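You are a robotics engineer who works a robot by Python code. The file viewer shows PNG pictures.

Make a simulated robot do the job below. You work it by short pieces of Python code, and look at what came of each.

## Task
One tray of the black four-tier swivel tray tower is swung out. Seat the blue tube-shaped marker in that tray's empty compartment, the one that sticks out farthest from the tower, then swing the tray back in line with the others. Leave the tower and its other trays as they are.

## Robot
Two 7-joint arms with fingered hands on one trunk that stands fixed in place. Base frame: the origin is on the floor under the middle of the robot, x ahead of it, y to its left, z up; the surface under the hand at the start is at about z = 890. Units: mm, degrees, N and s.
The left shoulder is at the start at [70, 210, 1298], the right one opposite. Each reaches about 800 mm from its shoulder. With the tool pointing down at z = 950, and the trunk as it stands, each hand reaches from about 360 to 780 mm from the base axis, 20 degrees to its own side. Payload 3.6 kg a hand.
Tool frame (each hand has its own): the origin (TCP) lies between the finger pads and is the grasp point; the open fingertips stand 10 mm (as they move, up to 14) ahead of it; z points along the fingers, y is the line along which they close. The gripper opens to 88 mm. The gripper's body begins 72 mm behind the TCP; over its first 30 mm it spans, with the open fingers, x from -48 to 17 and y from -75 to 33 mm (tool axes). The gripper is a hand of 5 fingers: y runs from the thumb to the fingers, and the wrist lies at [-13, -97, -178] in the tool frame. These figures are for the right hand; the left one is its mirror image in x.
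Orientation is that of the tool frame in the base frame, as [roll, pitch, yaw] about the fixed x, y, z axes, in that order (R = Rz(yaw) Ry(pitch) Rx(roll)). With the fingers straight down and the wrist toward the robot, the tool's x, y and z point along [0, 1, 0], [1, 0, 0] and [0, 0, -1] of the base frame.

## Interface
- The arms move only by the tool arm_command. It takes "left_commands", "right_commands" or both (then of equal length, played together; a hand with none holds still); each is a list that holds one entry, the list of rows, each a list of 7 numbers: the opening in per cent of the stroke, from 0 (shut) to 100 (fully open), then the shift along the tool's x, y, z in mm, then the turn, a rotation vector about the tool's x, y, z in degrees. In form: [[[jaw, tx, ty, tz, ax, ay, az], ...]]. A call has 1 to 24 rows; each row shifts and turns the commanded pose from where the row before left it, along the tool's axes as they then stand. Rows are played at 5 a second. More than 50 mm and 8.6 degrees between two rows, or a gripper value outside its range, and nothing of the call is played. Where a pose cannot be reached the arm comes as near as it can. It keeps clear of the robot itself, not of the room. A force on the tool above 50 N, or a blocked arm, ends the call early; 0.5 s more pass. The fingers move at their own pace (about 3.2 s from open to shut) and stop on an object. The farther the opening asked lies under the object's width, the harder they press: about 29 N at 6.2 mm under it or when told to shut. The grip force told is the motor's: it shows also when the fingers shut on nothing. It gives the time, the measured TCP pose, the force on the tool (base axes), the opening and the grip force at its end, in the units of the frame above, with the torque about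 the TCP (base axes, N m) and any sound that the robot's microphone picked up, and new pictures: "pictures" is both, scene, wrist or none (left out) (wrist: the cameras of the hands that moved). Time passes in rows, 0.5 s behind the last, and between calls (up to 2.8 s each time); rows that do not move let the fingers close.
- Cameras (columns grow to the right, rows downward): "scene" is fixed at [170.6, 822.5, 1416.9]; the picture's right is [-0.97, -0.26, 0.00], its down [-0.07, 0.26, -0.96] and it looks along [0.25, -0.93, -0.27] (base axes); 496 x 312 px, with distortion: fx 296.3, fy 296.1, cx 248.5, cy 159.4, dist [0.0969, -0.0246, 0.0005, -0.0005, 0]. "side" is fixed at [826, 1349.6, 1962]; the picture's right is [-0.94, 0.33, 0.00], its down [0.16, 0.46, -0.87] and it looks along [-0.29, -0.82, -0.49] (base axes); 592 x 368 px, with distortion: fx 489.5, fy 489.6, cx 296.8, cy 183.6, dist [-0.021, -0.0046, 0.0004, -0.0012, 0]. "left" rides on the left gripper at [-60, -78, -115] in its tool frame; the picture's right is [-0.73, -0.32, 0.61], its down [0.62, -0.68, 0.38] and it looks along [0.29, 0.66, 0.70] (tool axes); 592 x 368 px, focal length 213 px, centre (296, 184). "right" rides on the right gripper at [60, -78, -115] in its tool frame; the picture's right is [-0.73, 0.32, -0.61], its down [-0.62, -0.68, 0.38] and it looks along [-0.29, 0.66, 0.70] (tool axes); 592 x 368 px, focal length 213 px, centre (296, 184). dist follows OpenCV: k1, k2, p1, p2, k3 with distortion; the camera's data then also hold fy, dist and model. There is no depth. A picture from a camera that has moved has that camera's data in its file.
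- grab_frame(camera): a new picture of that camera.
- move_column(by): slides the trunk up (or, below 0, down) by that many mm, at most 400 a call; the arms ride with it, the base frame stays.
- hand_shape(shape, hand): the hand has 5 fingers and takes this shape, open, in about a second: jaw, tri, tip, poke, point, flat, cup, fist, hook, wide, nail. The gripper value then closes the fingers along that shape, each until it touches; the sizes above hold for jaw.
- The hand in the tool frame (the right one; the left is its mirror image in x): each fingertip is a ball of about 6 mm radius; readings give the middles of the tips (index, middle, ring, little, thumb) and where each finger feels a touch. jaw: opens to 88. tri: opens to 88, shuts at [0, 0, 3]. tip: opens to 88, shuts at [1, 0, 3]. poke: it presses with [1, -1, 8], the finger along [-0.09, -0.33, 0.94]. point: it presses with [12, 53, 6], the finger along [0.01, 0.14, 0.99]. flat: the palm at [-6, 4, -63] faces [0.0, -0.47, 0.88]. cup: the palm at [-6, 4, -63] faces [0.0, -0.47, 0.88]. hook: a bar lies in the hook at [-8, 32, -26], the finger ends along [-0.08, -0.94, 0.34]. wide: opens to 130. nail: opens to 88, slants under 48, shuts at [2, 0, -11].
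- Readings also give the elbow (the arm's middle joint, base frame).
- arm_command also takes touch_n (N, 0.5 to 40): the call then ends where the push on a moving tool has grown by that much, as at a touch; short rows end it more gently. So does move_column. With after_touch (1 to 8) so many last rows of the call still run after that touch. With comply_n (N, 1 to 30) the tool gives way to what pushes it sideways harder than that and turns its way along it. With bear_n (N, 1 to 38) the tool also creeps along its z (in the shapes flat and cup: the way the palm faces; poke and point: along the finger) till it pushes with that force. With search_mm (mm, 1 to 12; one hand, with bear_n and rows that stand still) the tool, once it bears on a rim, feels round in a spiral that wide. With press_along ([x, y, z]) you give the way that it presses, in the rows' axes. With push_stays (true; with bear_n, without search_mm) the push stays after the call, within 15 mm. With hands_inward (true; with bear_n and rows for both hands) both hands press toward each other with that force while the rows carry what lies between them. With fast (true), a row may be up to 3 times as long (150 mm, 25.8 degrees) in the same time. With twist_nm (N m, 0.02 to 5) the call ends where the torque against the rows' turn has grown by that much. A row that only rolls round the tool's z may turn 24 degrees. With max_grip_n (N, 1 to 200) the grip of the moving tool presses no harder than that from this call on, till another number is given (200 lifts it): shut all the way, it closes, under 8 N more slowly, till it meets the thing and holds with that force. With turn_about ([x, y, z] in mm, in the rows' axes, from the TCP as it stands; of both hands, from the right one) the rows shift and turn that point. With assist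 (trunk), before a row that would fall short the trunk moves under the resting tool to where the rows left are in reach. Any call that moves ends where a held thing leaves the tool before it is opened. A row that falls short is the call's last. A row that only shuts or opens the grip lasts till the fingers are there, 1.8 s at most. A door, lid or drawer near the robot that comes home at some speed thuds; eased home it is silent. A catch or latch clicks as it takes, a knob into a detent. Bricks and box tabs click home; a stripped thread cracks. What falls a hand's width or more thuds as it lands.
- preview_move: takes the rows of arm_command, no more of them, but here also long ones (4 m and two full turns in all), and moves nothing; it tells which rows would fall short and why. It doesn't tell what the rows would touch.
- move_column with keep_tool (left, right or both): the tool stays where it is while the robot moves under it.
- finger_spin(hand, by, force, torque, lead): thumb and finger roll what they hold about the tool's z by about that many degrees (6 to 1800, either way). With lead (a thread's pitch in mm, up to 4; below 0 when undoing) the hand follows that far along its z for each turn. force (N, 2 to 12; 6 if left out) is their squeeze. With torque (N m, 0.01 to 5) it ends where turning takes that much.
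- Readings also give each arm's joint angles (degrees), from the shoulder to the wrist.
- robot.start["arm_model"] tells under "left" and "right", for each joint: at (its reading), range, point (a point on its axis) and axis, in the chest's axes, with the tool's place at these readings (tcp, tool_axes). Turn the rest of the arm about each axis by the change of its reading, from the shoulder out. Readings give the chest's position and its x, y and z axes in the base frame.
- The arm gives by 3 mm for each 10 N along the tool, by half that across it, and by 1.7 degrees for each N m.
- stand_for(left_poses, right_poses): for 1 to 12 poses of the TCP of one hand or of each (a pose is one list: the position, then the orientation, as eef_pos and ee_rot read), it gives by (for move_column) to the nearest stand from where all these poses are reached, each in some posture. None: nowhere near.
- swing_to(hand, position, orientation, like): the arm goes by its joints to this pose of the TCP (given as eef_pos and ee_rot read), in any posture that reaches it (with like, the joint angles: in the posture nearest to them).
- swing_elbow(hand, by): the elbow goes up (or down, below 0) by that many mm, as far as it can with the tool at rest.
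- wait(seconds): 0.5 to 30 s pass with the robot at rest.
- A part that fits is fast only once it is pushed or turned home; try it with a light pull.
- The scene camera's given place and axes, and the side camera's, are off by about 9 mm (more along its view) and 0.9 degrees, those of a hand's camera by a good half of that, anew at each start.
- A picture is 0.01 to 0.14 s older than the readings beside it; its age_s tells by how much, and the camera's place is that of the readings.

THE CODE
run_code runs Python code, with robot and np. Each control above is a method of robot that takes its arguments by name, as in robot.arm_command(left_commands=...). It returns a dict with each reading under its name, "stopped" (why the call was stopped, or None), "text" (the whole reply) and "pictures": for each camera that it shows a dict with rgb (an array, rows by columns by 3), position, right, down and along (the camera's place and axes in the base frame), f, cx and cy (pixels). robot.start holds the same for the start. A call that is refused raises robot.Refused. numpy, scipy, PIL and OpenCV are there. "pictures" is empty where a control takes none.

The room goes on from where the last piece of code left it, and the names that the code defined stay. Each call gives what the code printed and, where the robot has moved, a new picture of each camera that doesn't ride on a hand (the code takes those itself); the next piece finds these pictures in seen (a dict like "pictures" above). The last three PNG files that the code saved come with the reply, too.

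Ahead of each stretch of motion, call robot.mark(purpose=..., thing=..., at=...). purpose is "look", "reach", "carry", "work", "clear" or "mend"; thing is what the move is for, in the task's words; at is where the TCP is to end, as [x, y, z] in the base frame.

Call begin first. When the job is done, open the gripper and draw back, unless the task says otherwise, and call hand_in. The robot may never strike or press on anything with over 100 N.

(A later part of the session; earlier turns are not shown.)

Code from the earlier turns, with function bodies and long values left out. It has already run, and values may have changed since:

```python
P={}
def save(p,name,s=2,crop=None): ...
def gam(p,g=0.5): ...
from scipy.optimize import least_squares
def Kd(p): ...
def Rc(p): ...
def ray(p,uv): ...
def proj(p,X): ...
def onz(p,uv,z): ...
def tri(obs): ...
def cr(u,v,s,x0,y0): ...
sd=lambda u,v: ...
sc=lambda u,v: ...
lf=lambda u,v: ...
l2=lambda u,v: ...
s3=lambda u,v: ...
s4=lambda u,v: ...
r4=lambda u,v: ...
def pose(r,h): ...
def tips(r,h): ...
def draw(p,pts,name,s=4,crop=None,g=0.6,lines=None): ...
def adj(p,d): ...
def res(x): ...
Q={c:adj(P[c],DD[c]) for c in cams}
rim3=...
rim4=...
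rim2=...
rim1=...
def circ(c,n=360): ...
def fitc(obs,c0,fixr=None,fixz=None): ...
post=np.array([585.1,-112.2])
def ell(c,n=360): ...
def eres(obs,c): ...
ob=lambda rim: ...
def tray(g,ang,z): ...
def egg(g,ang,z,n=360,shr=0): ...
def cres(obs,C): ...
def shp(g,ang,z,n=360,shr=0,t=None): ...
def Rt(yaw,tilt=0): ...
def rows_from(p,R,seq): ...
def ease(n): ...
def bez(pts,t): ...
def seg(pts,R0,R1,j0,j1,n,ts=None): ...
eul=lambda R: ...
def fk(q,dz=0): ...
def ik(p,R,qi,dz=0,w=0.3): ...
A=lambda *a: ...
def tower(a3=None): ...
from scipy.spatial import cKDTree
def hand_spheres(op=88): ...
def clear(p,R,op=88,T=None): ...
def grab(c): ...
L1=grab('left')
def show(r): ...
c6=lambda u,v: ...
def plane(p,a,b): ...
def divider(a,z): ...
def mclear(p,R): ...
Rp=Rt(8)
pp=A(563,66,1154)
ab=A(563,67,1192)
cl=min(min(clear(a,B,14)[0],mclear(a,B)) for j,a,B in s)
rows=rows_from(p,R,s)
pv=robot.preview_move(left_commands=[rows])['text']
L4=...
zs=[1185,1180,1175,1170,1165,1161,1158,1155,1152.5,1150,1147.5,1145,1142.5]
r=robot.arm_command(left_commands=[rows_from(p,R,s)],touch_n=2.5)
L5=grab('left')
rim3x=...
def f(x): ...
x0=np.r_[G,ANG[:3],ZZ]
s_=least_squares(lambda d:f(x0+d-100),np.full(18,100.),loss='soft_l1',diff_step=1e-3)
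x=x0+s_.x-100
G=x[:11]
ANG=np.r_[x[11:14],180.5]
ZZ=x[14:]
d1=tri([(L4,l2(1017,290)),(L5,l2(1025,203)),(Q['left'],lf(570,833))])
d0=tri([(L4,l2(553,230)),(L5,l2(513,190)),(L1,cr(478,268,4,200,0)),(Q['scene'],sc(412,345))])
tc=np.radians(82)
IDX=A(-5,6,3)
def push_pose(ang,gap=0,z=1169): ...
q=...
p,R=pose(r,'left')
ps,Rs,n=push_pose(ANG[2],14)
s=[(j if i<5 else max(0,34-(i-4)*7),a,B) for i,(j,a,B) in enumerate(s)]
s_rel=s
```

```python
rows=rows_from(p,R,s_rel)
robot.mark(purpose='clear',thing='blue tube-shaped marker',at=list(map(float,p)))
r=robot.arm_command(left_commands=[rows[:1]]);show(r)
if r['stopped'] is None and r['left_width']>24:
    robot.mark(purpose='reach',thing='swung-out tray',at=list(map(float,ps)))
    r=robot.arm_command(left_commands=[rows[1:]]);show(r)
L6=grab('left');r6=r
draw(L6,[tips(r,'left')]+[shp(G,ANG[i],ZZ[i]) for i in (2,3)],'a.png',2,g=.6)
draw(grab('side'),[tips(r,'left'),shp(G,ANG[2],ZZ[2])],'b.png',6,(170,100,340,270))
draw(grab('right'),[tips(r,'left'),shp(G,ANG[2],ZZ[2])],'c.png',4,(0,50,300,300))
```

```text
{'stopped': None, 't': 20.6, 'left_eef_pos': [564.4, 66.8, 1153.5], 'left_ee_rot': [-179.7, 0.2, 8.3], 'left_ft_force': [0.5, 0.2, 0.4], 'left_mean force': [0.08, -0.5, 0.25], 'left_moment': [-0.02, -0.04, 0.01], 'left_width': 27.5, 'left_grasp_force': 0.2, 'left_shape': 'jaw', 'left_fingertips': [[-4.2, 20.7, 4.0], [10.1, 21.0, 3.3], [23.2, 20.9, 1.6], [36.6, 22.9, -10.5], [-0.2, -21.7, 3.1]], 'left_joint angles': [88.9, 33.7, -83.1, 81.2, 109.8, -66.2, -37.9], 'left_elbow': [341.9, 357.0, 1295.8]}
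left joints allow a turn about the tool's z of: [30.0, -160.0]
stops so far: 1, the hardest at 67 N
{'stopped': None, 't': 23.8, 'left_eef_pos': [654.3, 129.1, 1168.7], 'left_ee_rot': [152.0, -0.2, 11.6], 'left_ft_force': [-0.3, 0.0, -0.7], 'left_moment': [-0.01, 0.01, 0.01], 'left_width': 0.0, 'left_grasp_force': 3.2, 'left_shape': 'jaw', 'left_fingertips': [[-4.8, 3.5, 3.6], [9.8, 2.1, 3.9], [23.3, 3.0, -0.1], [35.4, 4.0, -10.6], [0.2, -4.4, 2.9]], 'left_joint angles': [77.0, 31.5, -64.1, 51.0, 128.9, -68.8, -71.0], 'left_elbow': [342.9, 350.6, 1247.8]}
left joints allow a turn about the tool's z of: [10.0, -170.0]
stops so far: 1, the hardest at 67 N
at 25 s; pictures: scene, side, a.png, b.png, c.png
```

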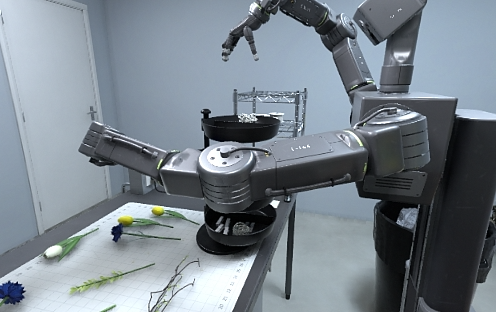

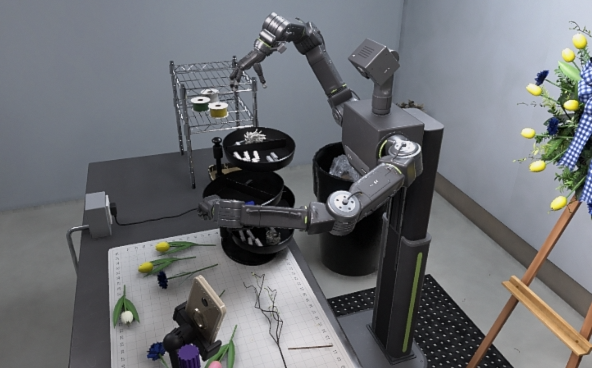

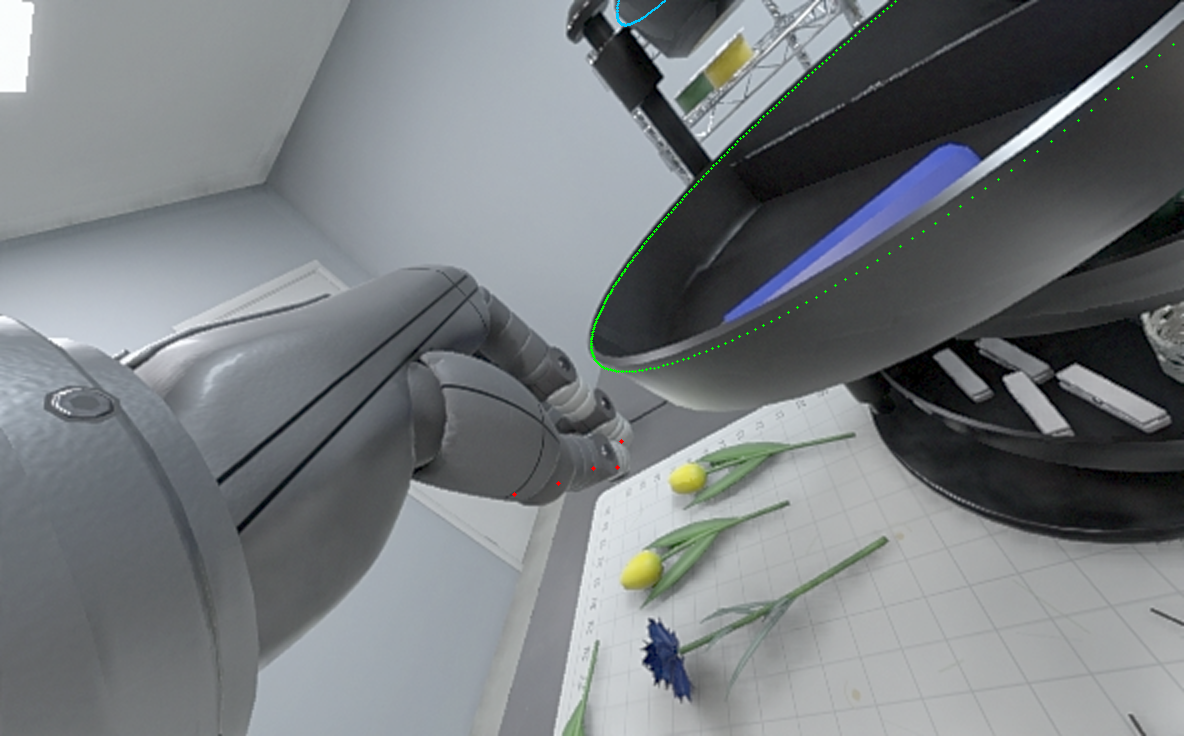

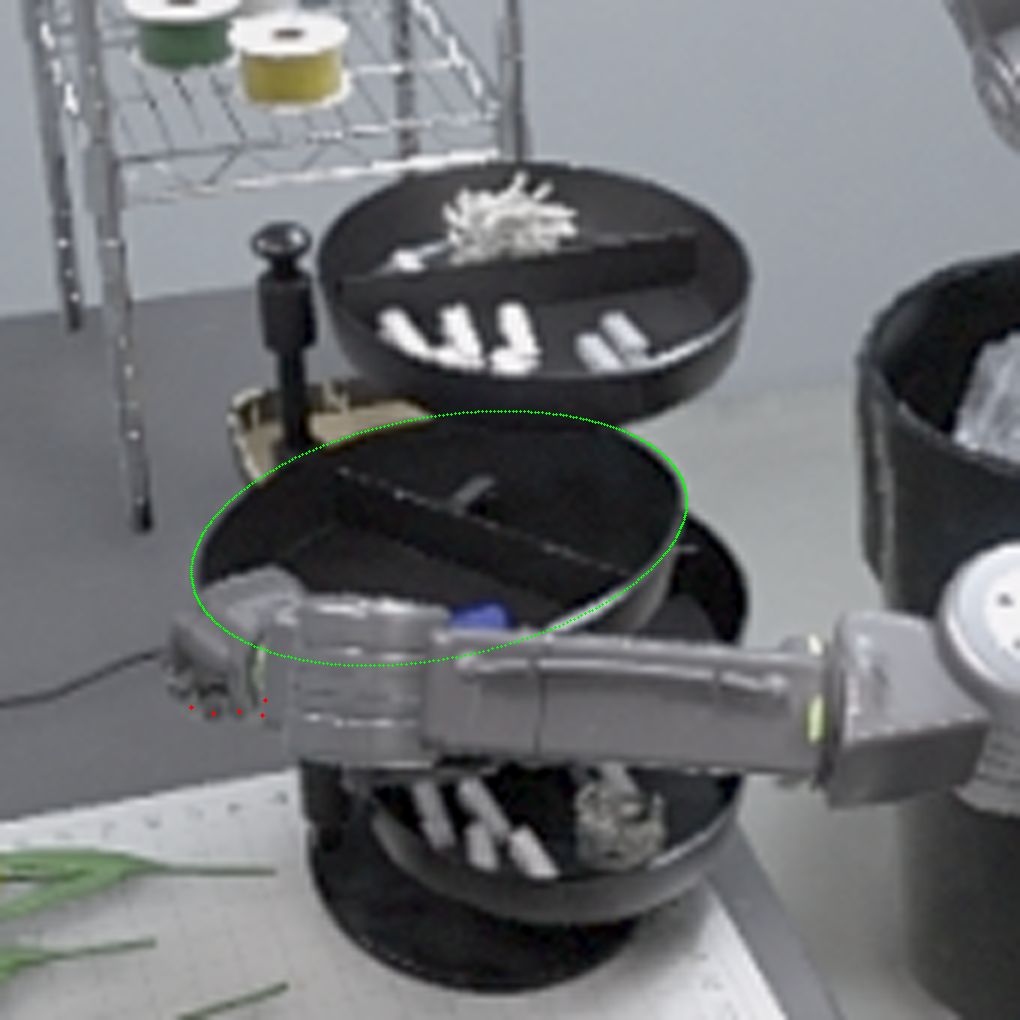

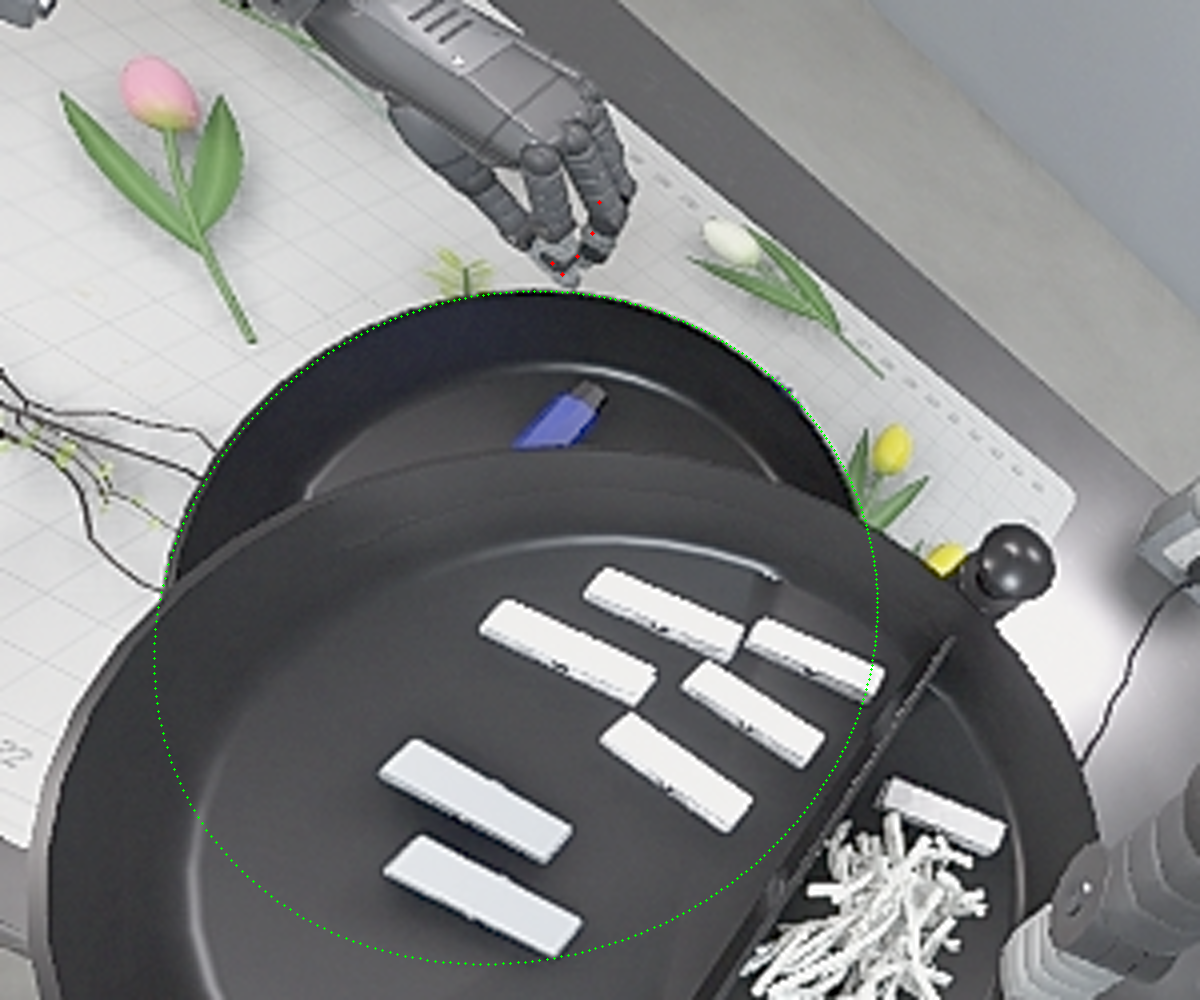

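```python
p,R=pose(r,'left')
a0=ANG[2]
s=[(0,)+push_pose(a0,7)[:2]]+[(0,)+push_pose(a)[:2] for a in np.linspace(a0+.5,175,22)]
robot.mark(purpose='work',thing='swung-out tray',at=list(map(float,push_pose(181)[0])))
r=robot.arm_command(left_commands=[rows_from(p,R,s)],touch_n=10);show(r)
L7=grab('left');r7=r;D7=grab('side');S7=grab('scene');R7=grab('right')
L=[shp(G,[ANG[0],ANG[1],175,ANG[3]][i],ZZ[i]) for i in range(4)]+[tips(r,'left')]
draw(L7,L,'a.png',2,g=.6)
draw(D7,L,'b.png',6,(170,100,340,310))
draw(S7,L,'c.png',6,(140,95,310,305))
```

```text
{'stopped': None, 't': 34.1, 'left_eef_pos': [456.2, 82.7, 1166.7], 'left_ee_rot': [132.7, -0.1, 17.5], 'left_ft_force': [-0.7, 1.4, -0.4], 'left_moment': [-0.01, -0.01, 0.0], 'left_width': 0.0, 'left_grasp_force': 3.2, 'left_shape': 'jaw', 'left_fingertips': [[-6.1, 2.5, 3.4], [10.4, 0.8, 3.0], [23.3, 3.0, -0.1], [35.4, 4.0, -10.6], [-0.4, -4.6, 1.9]], 'left_touch': [None, [9.0, 19.8, -2.8], None, None, None], 'left_joint angles': [46.1, 63.6, -55.4, 119.0, 140.2, -25.1, -69.5], 'left_elbow': [194.8, 475.6, 1198.9]}
left joints allow a turn about the tool's z of: [150.0, -20.0]
stops so far: 1, the hardest at 67 N
at 34 s; pictures: scene, side, a.png, b.png, c.png
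```

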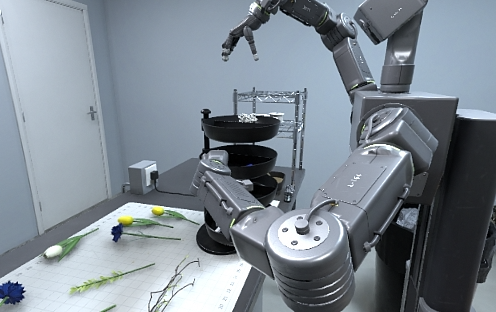

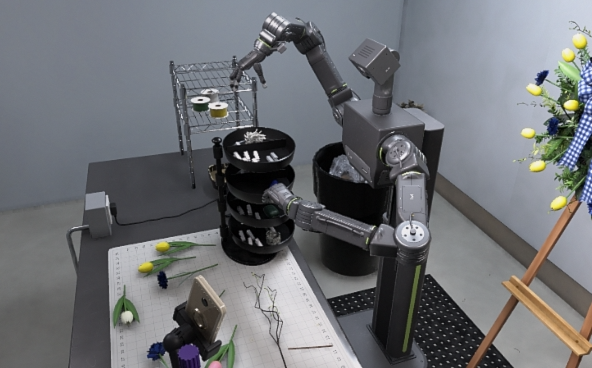

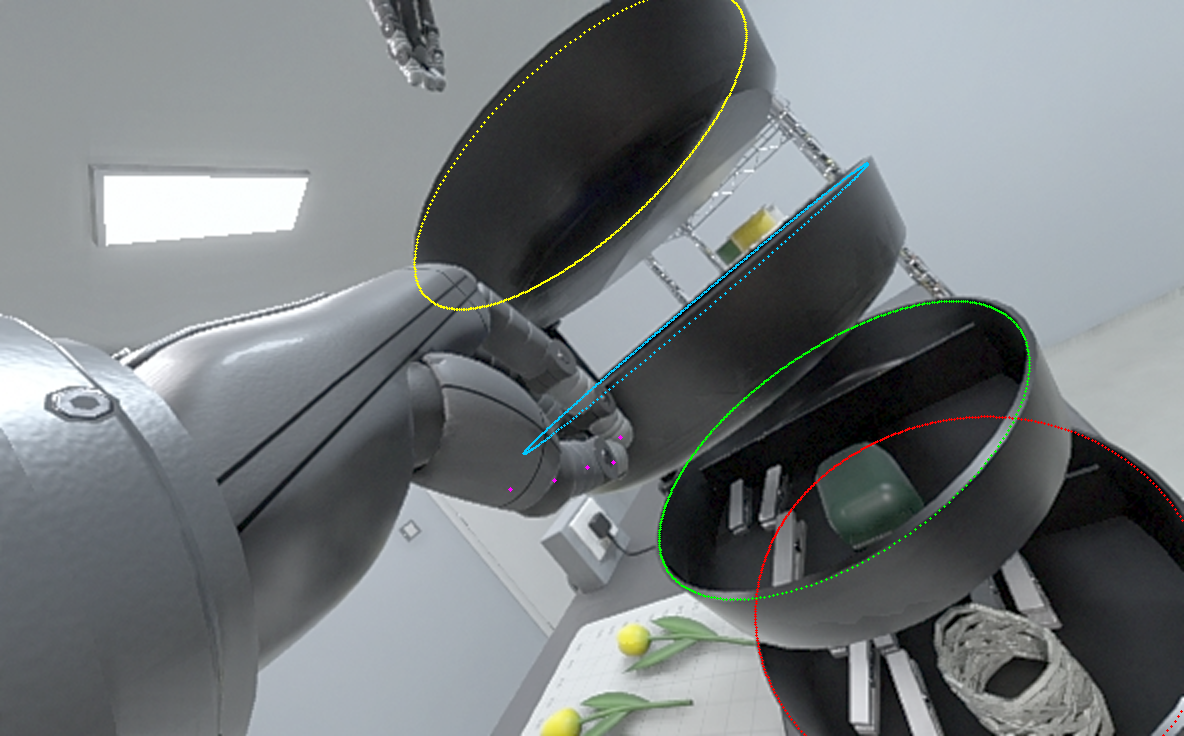

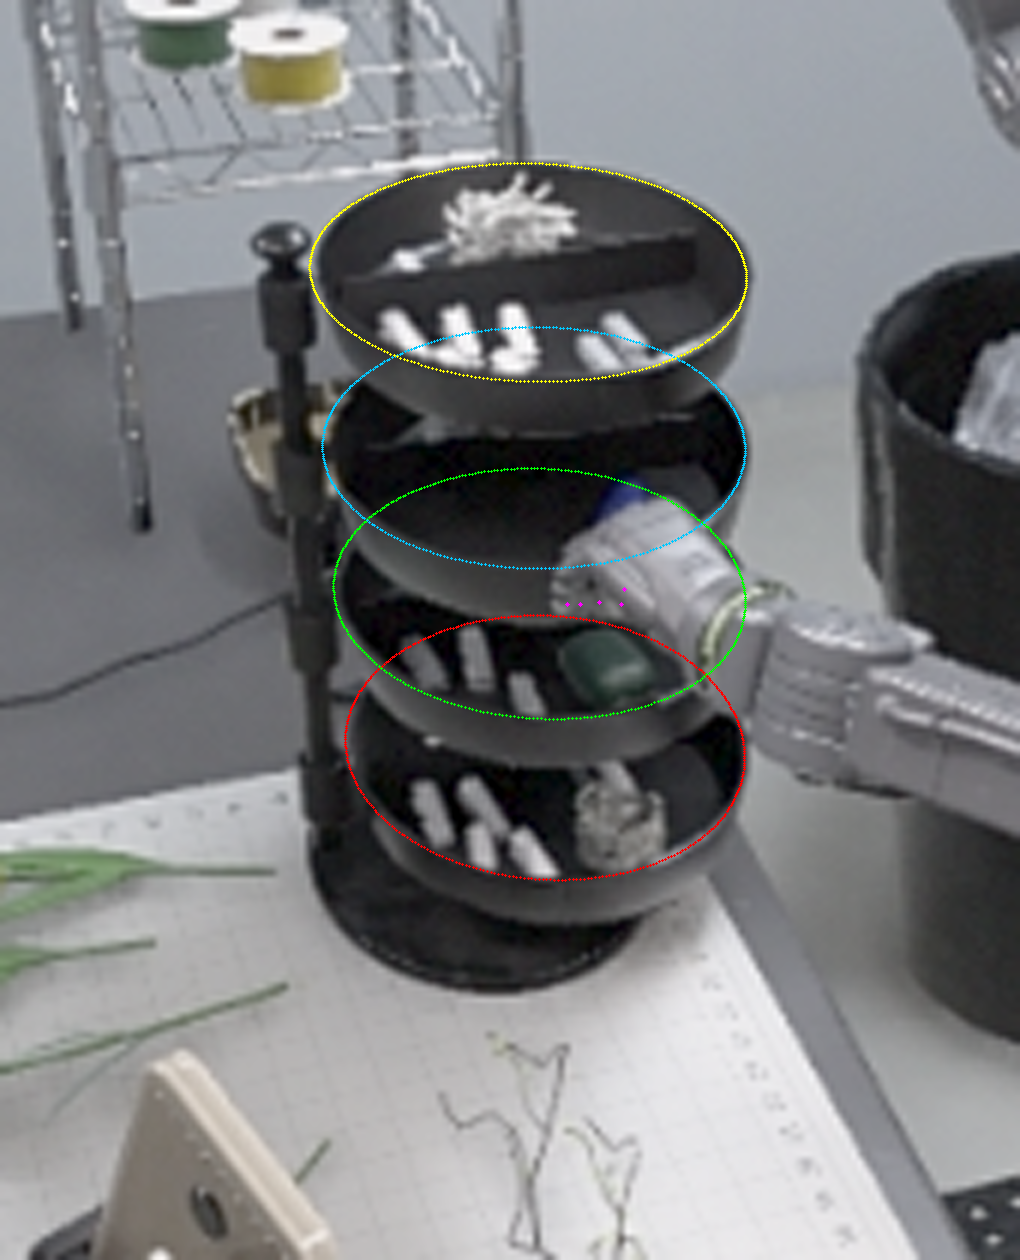

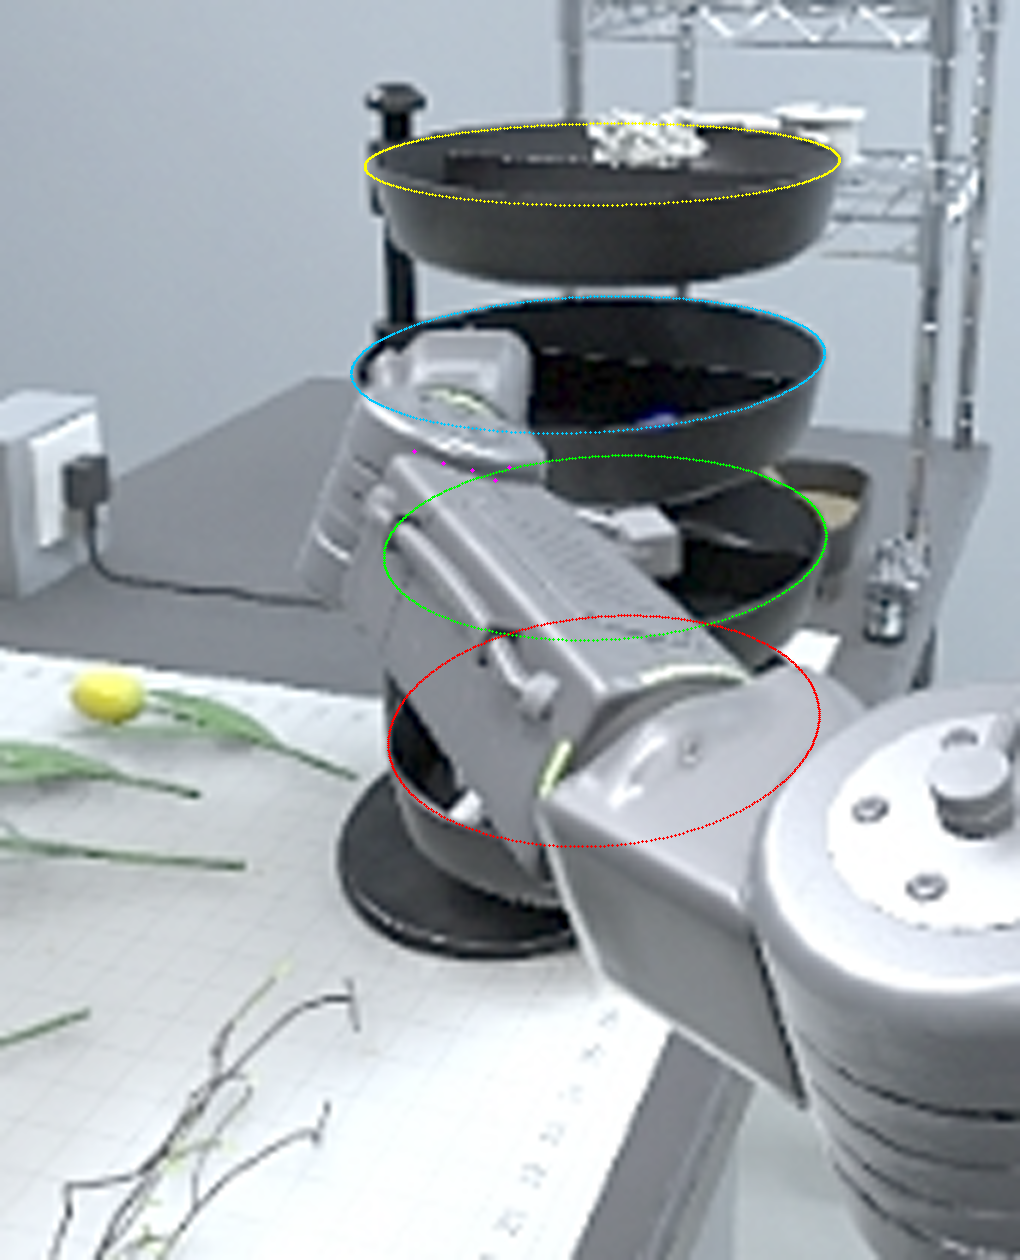

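```python
def angof(X): d=X[:2]-post;return round(float(np.degrees(np.arctan2(d[1],d[0]))%360),1),round(float(np.linalg.norm(d)))
X2=tri([(L7,l2(973,324)),(Q['side'],sd(697,548))]);print('div2 end',X2,angof(X2[0]))
for z in(1064,1067,1070):
    print(z,'L7',angof(onz(L7,l2(973,324),z)),onz(L7,l2(702,469),z),'L1',angof(onz(L1,cr(1197,147,4,200,0),z)),angof(onz(L1,l2(1140,1),z)),'side',angof(onz(Q['side'],sd(697,548),z)))
for z in(957,960,963): print(z,angof(onz(L7,l2(1098,466),z)))
for z in(1172,1174,1176): print(z,angof(onz(D7,sd(695,415),z)),angof(onz(S7,sc(790,380),z)),'start',angof(onz(Q['side'],sd(610,580),z)))
for z in(1276,1279,1282): print(z,angof(onz(D7,sd(695,236),z)),angof(onz(Q['right'],r4(541,1068),z)))
p,R=pose(r,'left');tp=p+R@np.array(r['left_touch'][1]);print('touch',tp)
for a in(174,175,176,177,178): print(a,np.linalg.norm(shp(G,a,tp[2],2000)-tp,axis=1).min())
save(gam(D7,.4),'a.png',12,(215,120,305,215));save(gam(S7,.4),'b.png',12,(195,110,290,205));save(gam(R7,.5),'c.png',4,(0,100,300,368))
```

```text
div2 end (array([ 349.7, -110.6, 1069.9]), [array([-0.1,  1. ]), array([ 0.2, -0.3])]) (179.6, 235)
1064 L7 (183.9, 237) [ 560.9 -124.9 1064. ] L1 (184.3, 180) (182.6, 227) side (181.5, 238)
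1067 L7 (182.1, 237) [ 556.  -117.2 1067. ] L1 (182.4, 180) (181.1, 227) side (180.3, 236)
1070 L7 (180.2, 236) [ 551.2 -109.5 1070. ] L1 (180.5, 181) (179.6, 226) side (179.2, 234)
957 (182.1, 237)
960 (181.1, 237)
963 (180.1, 237)
1172 (174.0, 228) (174.1, 230) start (124.1, 226)
1174 (173.1, 227) (172.4, 233) start (123.5, 228)
1176 (172.1, 227) (170.7, 235) start (122.8, 230)
1276 (179.1, 234) (180.6, 230)
1279 (177.5, 232) (180.5, 230)
1282 (175.9, 230) (180.4, 230)
touch [ 468.2   74.6 1183.2]
174 0.6733191435006765
175 2.865021231499893
176 5.100374868922736
177 7.375287739566442
178 9.689094802257062
at 34 s; pictures: a.png, b.png, c.png
```

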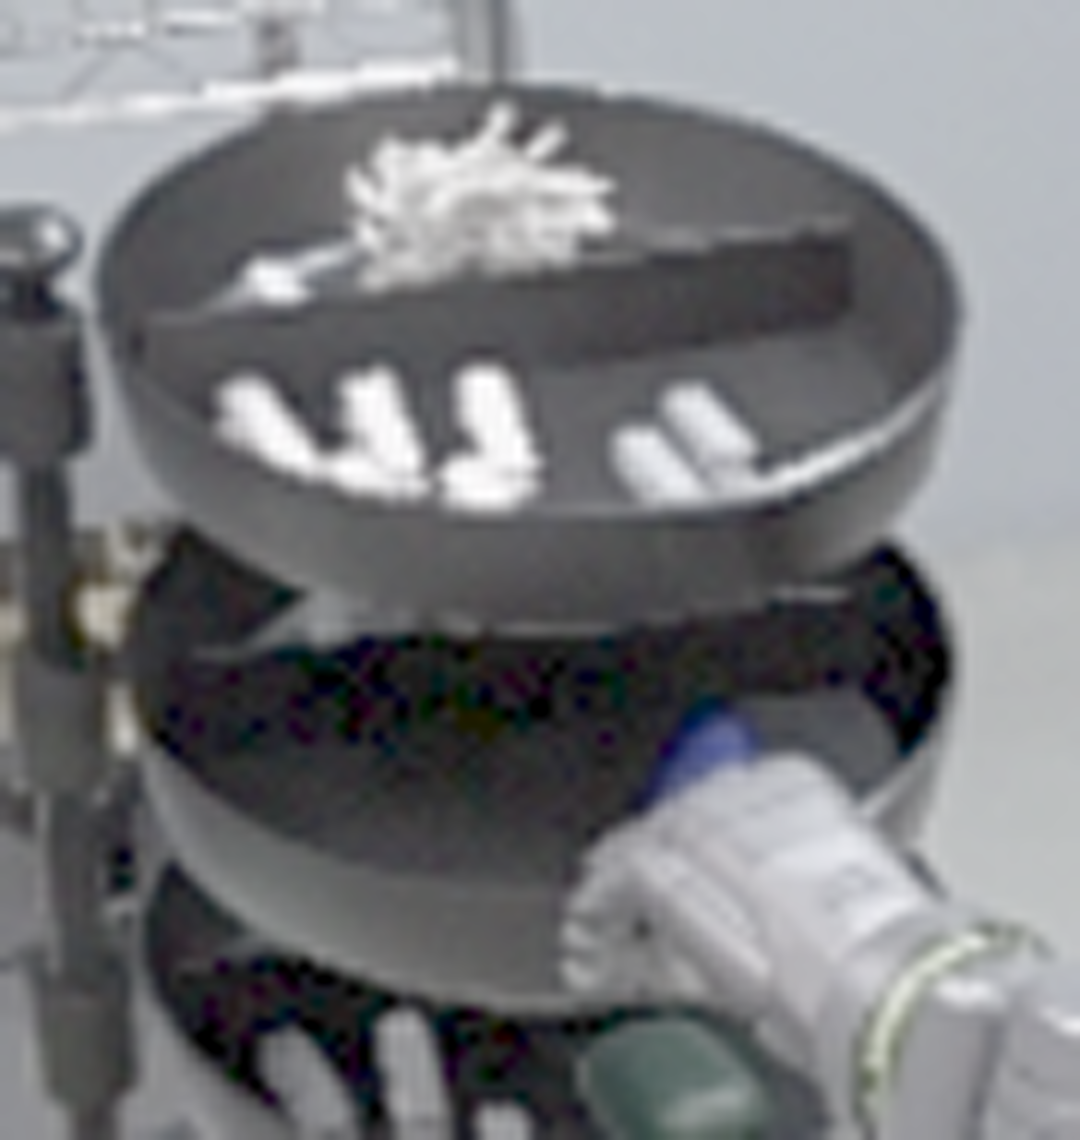

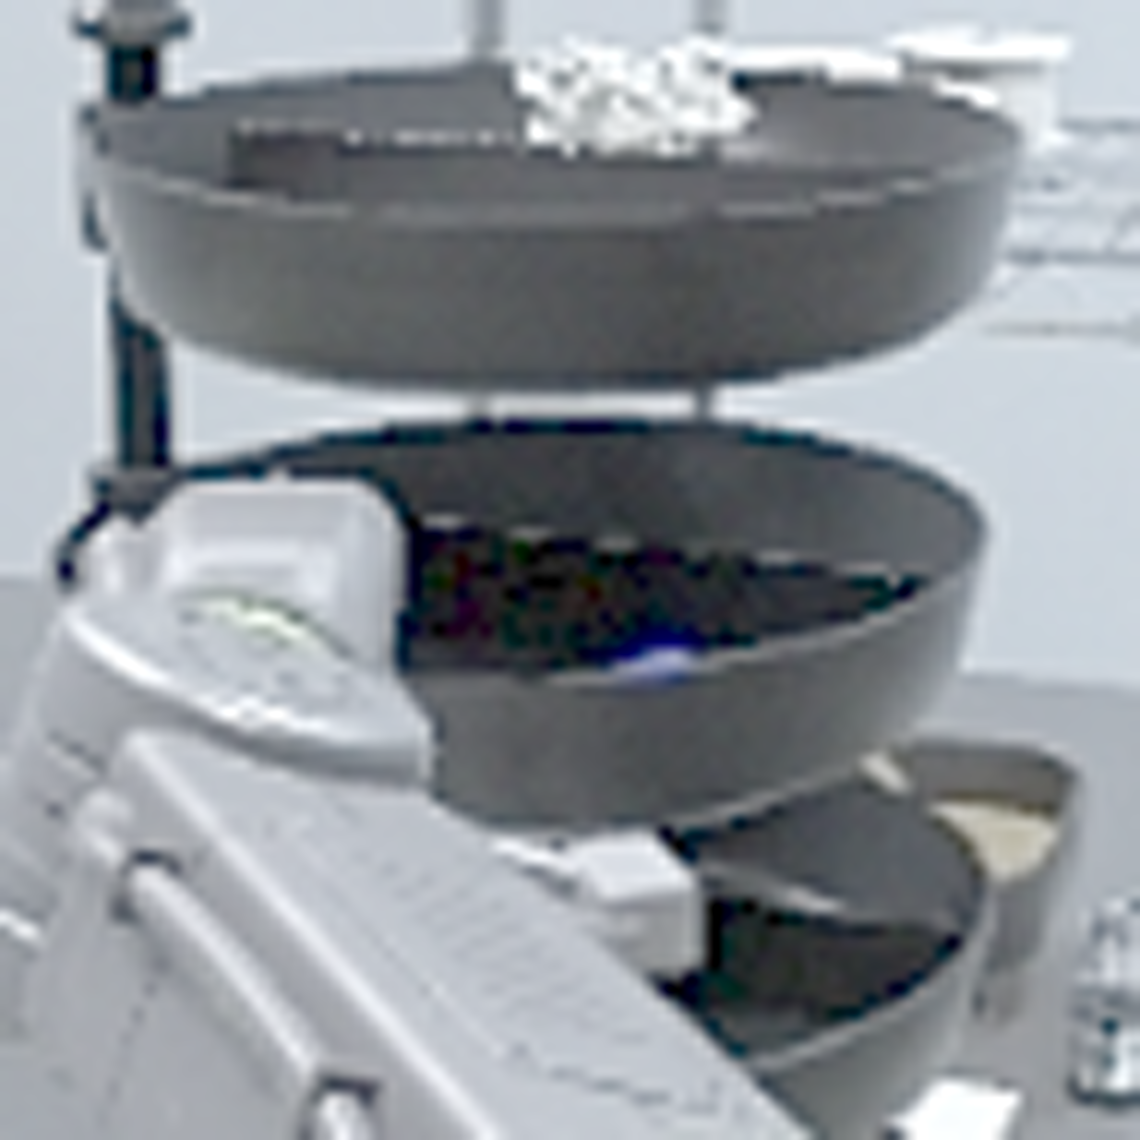

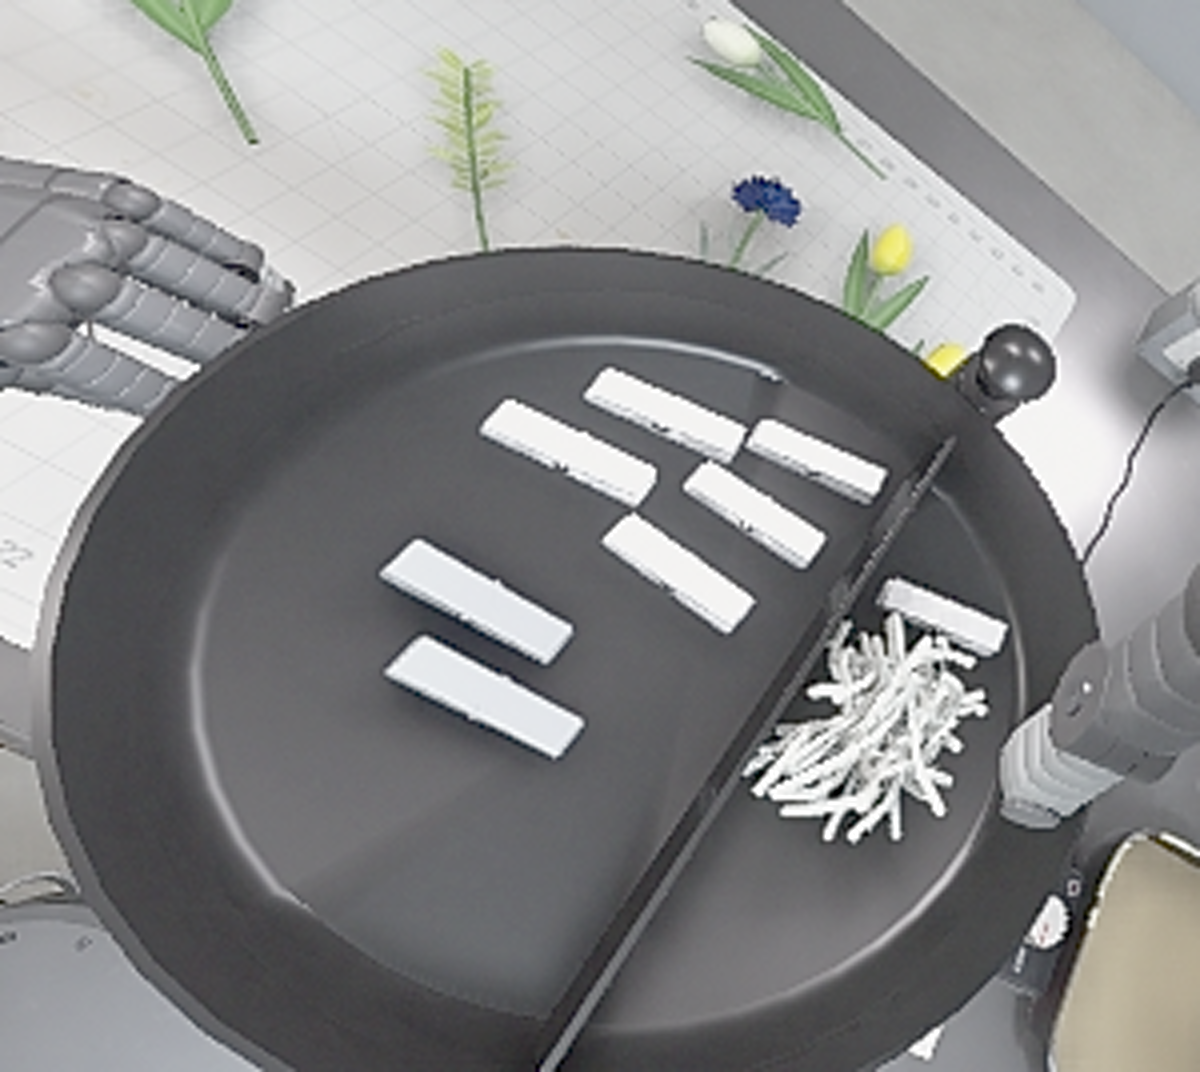

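```python
def ldir(p,a,b,z):
    U,V=onz(p,a,z),onz(p,b,z);d=V-U;d/=np.linalg.norm(d);return round(float(np.degrees(np.arctan2(d[1],d[0]))%360),1),round(float(d[0]*(post-U[:2])[1]-d[1]*(post-U[:2])[0]),1)
d12=lambda u,v:cr(u,v,12,215,120);s12=lambda u,v:cr(u,v,12,195,110)
print(ldir(D7,d12(190,657),d12(850,595),1174),ldir(D7,d12(145,325),d12(852,226),1275),ldir(S7,s12(425,520),s12(910,580),1174),ldir(L7,l2(702,469),l2(973,324),1069))
p,R=pose(r,'left');pc,Rc_,_=push_pose(175)
s=[(0,)+push_pose(a)[:2] for a in(176.2,177.5,178.8,179.9,180.8,181.5)]
robot.mark(purpose='work',thing='swung-out tray',at=list(map(float,push_pose(181.5)[0])))
r=robot.arm_command(left_commands=[rows_from(pc,Rc_,s)],touch_n=6);show(r)
L8=grab('left');r8=r;D8=grab('side');S8=grab('scene');R8=grab('right')
L=[shp(G,[ANG[0],ANG[1],181.5,ANG[3]][i],ZZ[i]) for i in range(4)]+[tips(r,'left')]
draw(L8,L,'a.png',2,g=.6)
save(gam(D8,.4),'b.png',12,(215,120,305,215));save(gam(S8,.4),'c.png',12,(195,110,290,205))
p,R=pose(r,'left')
for t in r.get('left_touch',[]):
    if t is not None:
        tp=p+R@np.array(t);print('touch',tp,[(a,round(float(np.linalg.norm(shp(G,a,tp[2],2000)-tp,axis=1).min()),1)) for a in(179,180,181,182,183)])
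```

```text
(172.9, 1.9) (180.4, -0.8) (172.0, -0.8) (181.0, 0.6)
{'stopped': None, 't': 36.0, 'left_eef_pos': [437.3, 65.1, 1167.3], 'left_ee_rot': [130.2, 0.2, 18.1], 'left_ft_force': [0.8, -0.2, -0.1], 'left_moment': [-0.03, 0.02, 0.05], 'left_width': 0.0, 'left_grasp_force': 2.8, 'left_shape': 'jaw', 'left_fingertips': [[-5.5, 3.1, 3.0], [10.4, 0.8, 3.0], [23.3, 3.0, -0.1], [35.4, 4.0, -10.6], [-0.4, -4.6, 1.9]], 'left_joint angles': [42.7, 63.5, -54.9, 123.9, 139.4, -19.7, -70.2], 'left_elbow': [187.1, 473.0, 1190.7]}
left joints allow a turn about the tool's z of: [170.0, -60.0]
stops so far: 1, the hardest at 67 N
at 36 s; pictures: scene, side, a.png, b.png, c.png
```

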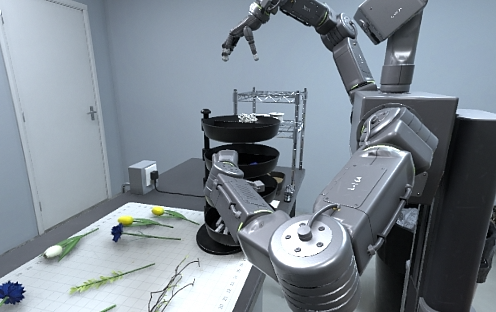

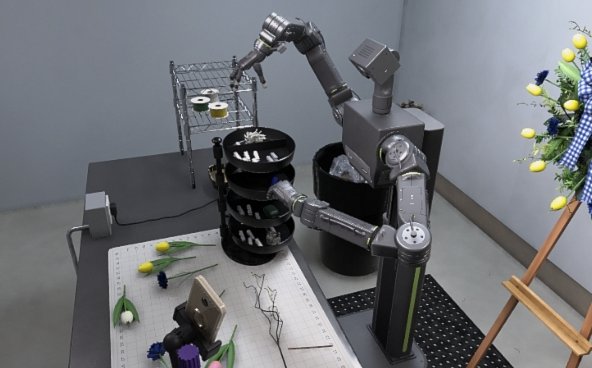

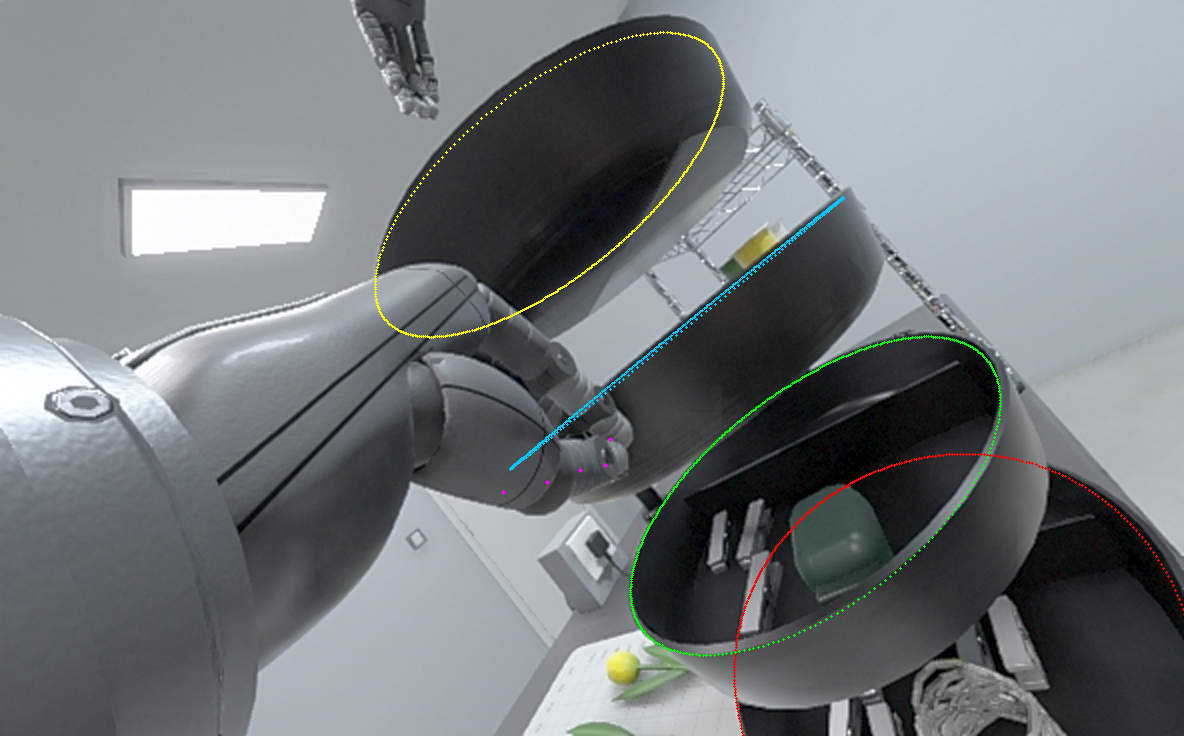

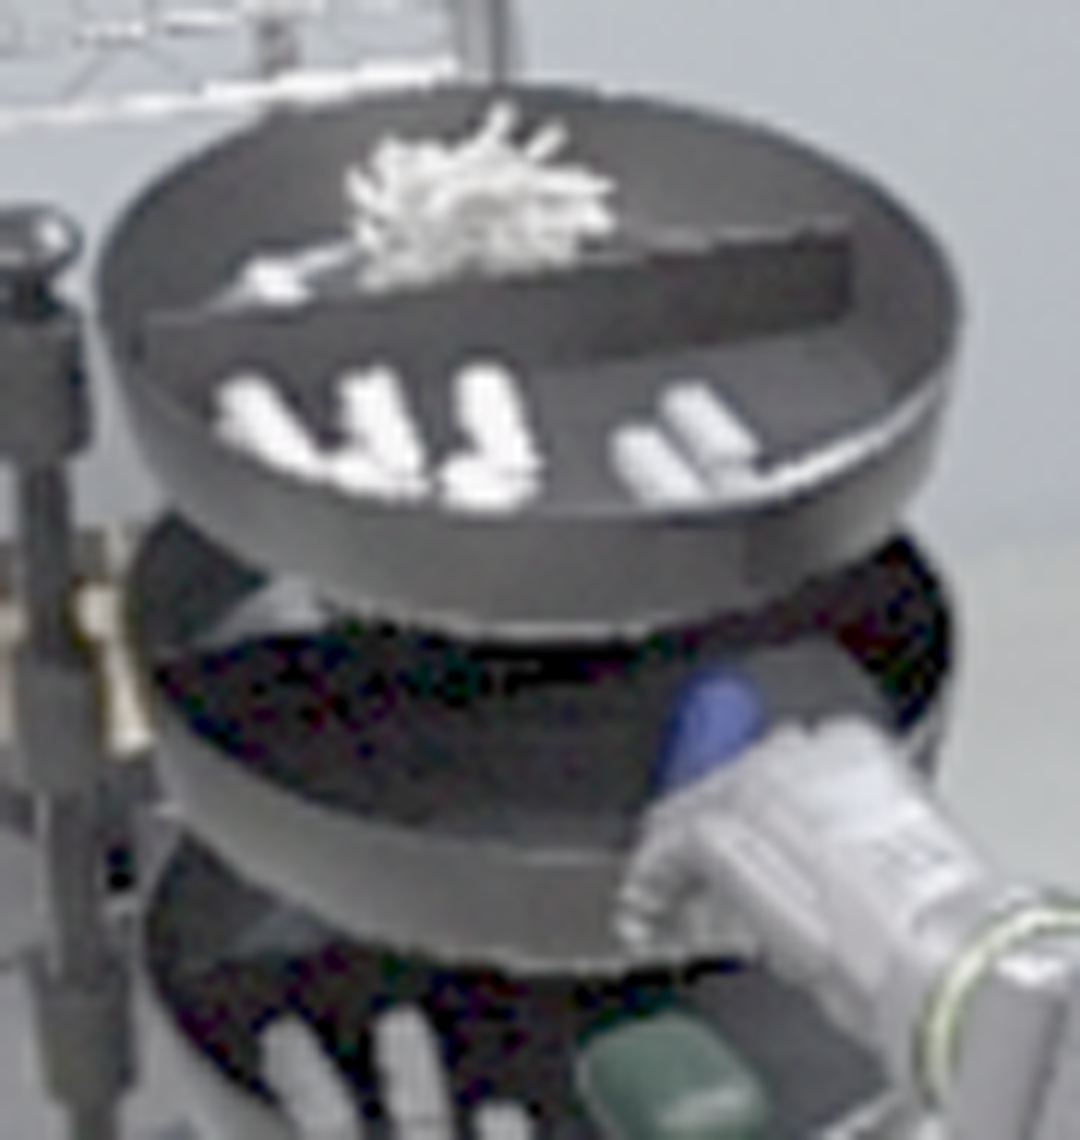

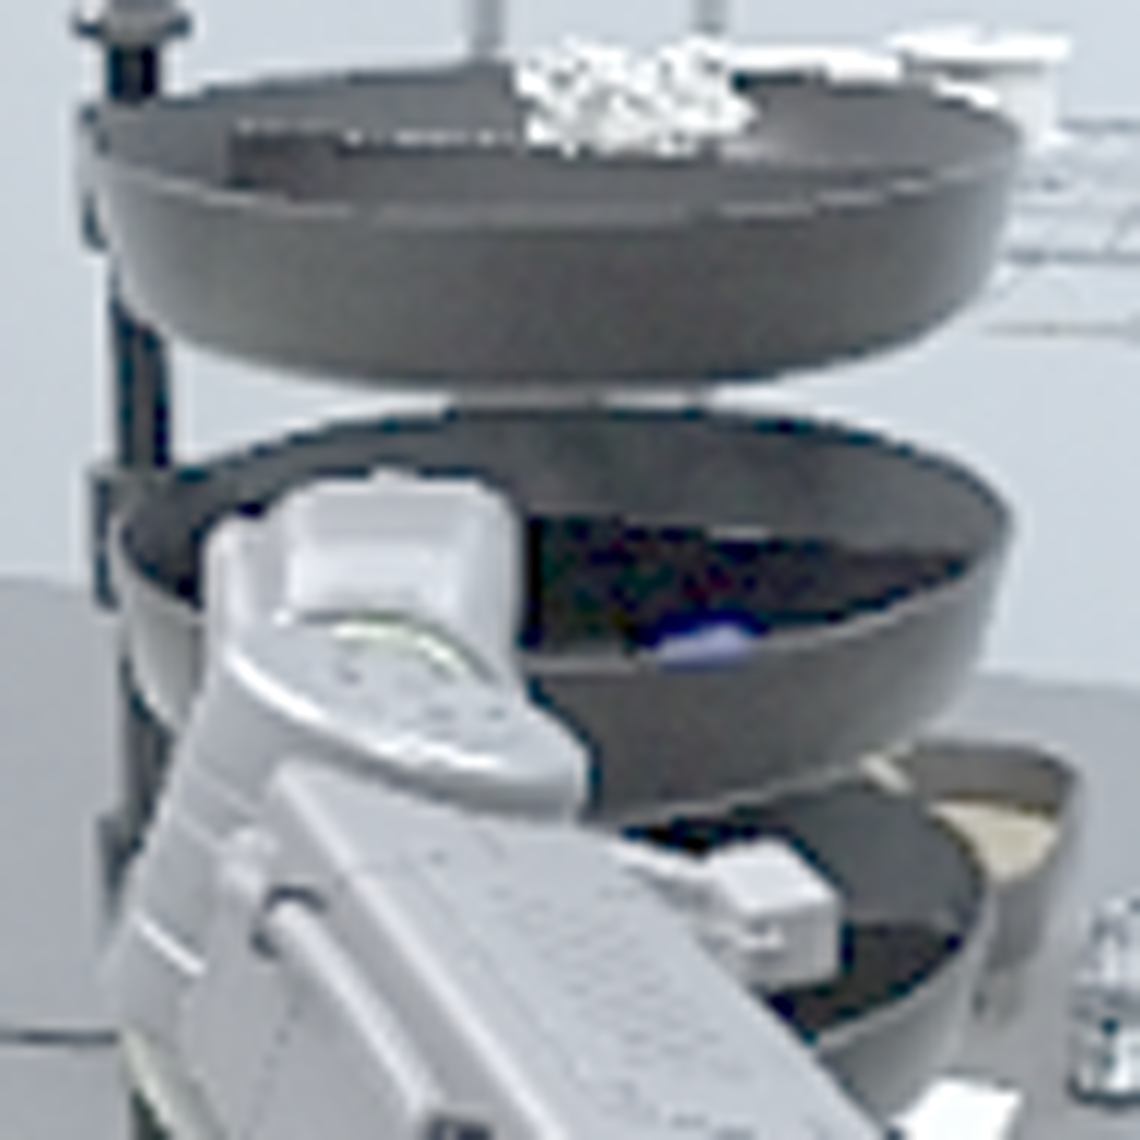

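```python
def az(p,uv): v=ray(p,uv);return np.degrees(np.arctan2(v[1],v[0]))
def edge_az(p,rows,x0,x1):
    g=p['rgb'].astype(float).mean(2);out=[]
    for y in rows:
        L_=g[y,x0:x1];lo=L_[:3].mean();hi=L_[-2:].mean();th=(lo+hi)/2
        i=np.argmax(L_>th);out.append(az(p,(x0+i-1+(th-L_[i-1])/(L_[i]-L_[i-1]),y)))
    return round(min(out),2)
print('right edge: top',edge_az(S8,range(121,126),274,286),'t3',edge_az(S8,range(151,158),272,285),'t3 before',edge_az(S7,range(151,158),270,285),'t2',az(S8,s12(993,890)),'t1',az(Q['scene'],sc(819,715)))
print('left edge',[round(az(S8,u),2) for u in (s12(92,150),s12(108,540),sc(383,555),sc(388,745))],'before',az(S7,s12(57,560)))
print('divider',ldir(S8,s12(535,508),s12(950,553),1174),angof(onz(S8,s12(950,553),1174)),angof(onz(S8,s12(740,530),1174)), 't2',ldir(Q['scene'],sc(560,528),sc(808,556),1069))
print('near rim side',[onz(D8,d12(*uv),z) for uv,z in(((560,512),1284),((570,853),1182))],onz(Q['side'],sd(560,718),1076))
```

```text
right edge: top -80.56 t3 -80.58 t3 before -80.18 t2 -80.5006743577592 t1 -80.486316717775
left edge [np.float64(-65.59), np.float64(-65.64), np.float64(-65.43), np.float64(-65.42)] before -64.8099348172656
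divider (174.3, -21.8) (179.7, 233) (181.6, 173) t2 (179.5, 5.5)
near rim side [array([ 481. ,   50.1, 1284. ]), array([ 480.8,   48.2, 1182. ])] [ 482.1   52.1 1076. ]
at 36 s; pictures: none, as the robot has not moved
```

```python
p,R=pose(r,'left');pe=A(425,215,1215);Re=Rt(22,25)
s=seg([p,p+[-14,70,0],pe],R,Re,0,100,10)
s=[(0 if i<2 else 100,a,B) for i,(j,a,B) in enumerate(s)]
T=cKDTree(tower(181));print([round(float(clear(a,B,min(88,max(0,(i-1)*11)),T)[0])) for i,(j,a,B) in enumerate(s)])
rows=rows_from(p,R,s);pv=robot.preview_move(left_commands=[rows])['text'];print(pv)
if 'every row' in pv:
    robot.mark(purpose='clear',thing='swung-out tray',at=list(map(float,pe)))
    r=robot.arm_command(left_commands=[rows]);show(r)
```

```text
[8, 19, 28, 41, 55, 70, 85, 99, 110, 113]
every row is in reach
left fingertips at the last pose, as now bent (base frame): [[421.0, 210.0, 1212.0], [434.0, 216.0, 1212.0], [446.0, 222.0, 1215.0], [457.0, 230.0, 1225.0], [423.0, 218.0, 1210.0]]
{'stopped': None, 't': 38.5, 'left_eef_pos': [422.3, 216.0, 1216.3], 'left_ee_rot': [154.8, 0.1, 22.1], 'left_ft_force': [-0.9, -0.1, 0.9], 'left_moment': [0.01, -0.03, 0.0], 'left_width': 82.4, 'left_grasp_force': 0.0, 'left_shape': 'jaw', 'left_fingertips': [[-5.7, 48.8, 2.0], [8.2, 50.1, 2.7], [22.8, 50.6, -0.9], [35.8, 48.2, -16.6], [0.1, -50.0, 0.9]], 'left_joint angles': [58.7, 85.7, -51.6, 121.7, 132.3, -47.1, -46.8], 'left_elbow': [119.7, 514.5, 1290.8]}
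left joints allow a turn about the tool's z of: [50.0, -90.0]
stops so far: 1, the hardest at 67 N
at 38 s; pictures: scene, side
```

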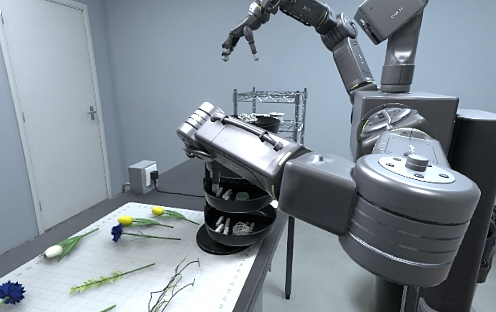

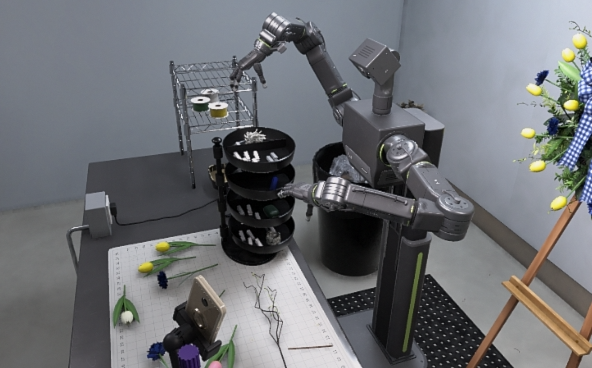

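```python
L9=grab('left');D9=grab('side');S9=grab('scene')
print('right edge: top',edge_az(S9,range(121,126),274,286),'t3',edge_az(S9,range(151,158),272,285),'top at start',edge_az(Q['scene'],range(121,126),274,286))
save(gam(L9,.6),'a.png',2)
save(np.hstack([gam(P['side'],.6)[100:310,180:320],gam(D9,.6)[100:310,180:320]]),'b.png',5)
save(np.hstack([gam(P['scene'],.6)[95:305,150:300],gam(S9,.6)[95:305,150:300]]),'c.png',5)
```

```text
right edge: top -80.58 t3 -81.26 top at start -80.49
at 38 s; pictures: a.png, b.png, c.png
```

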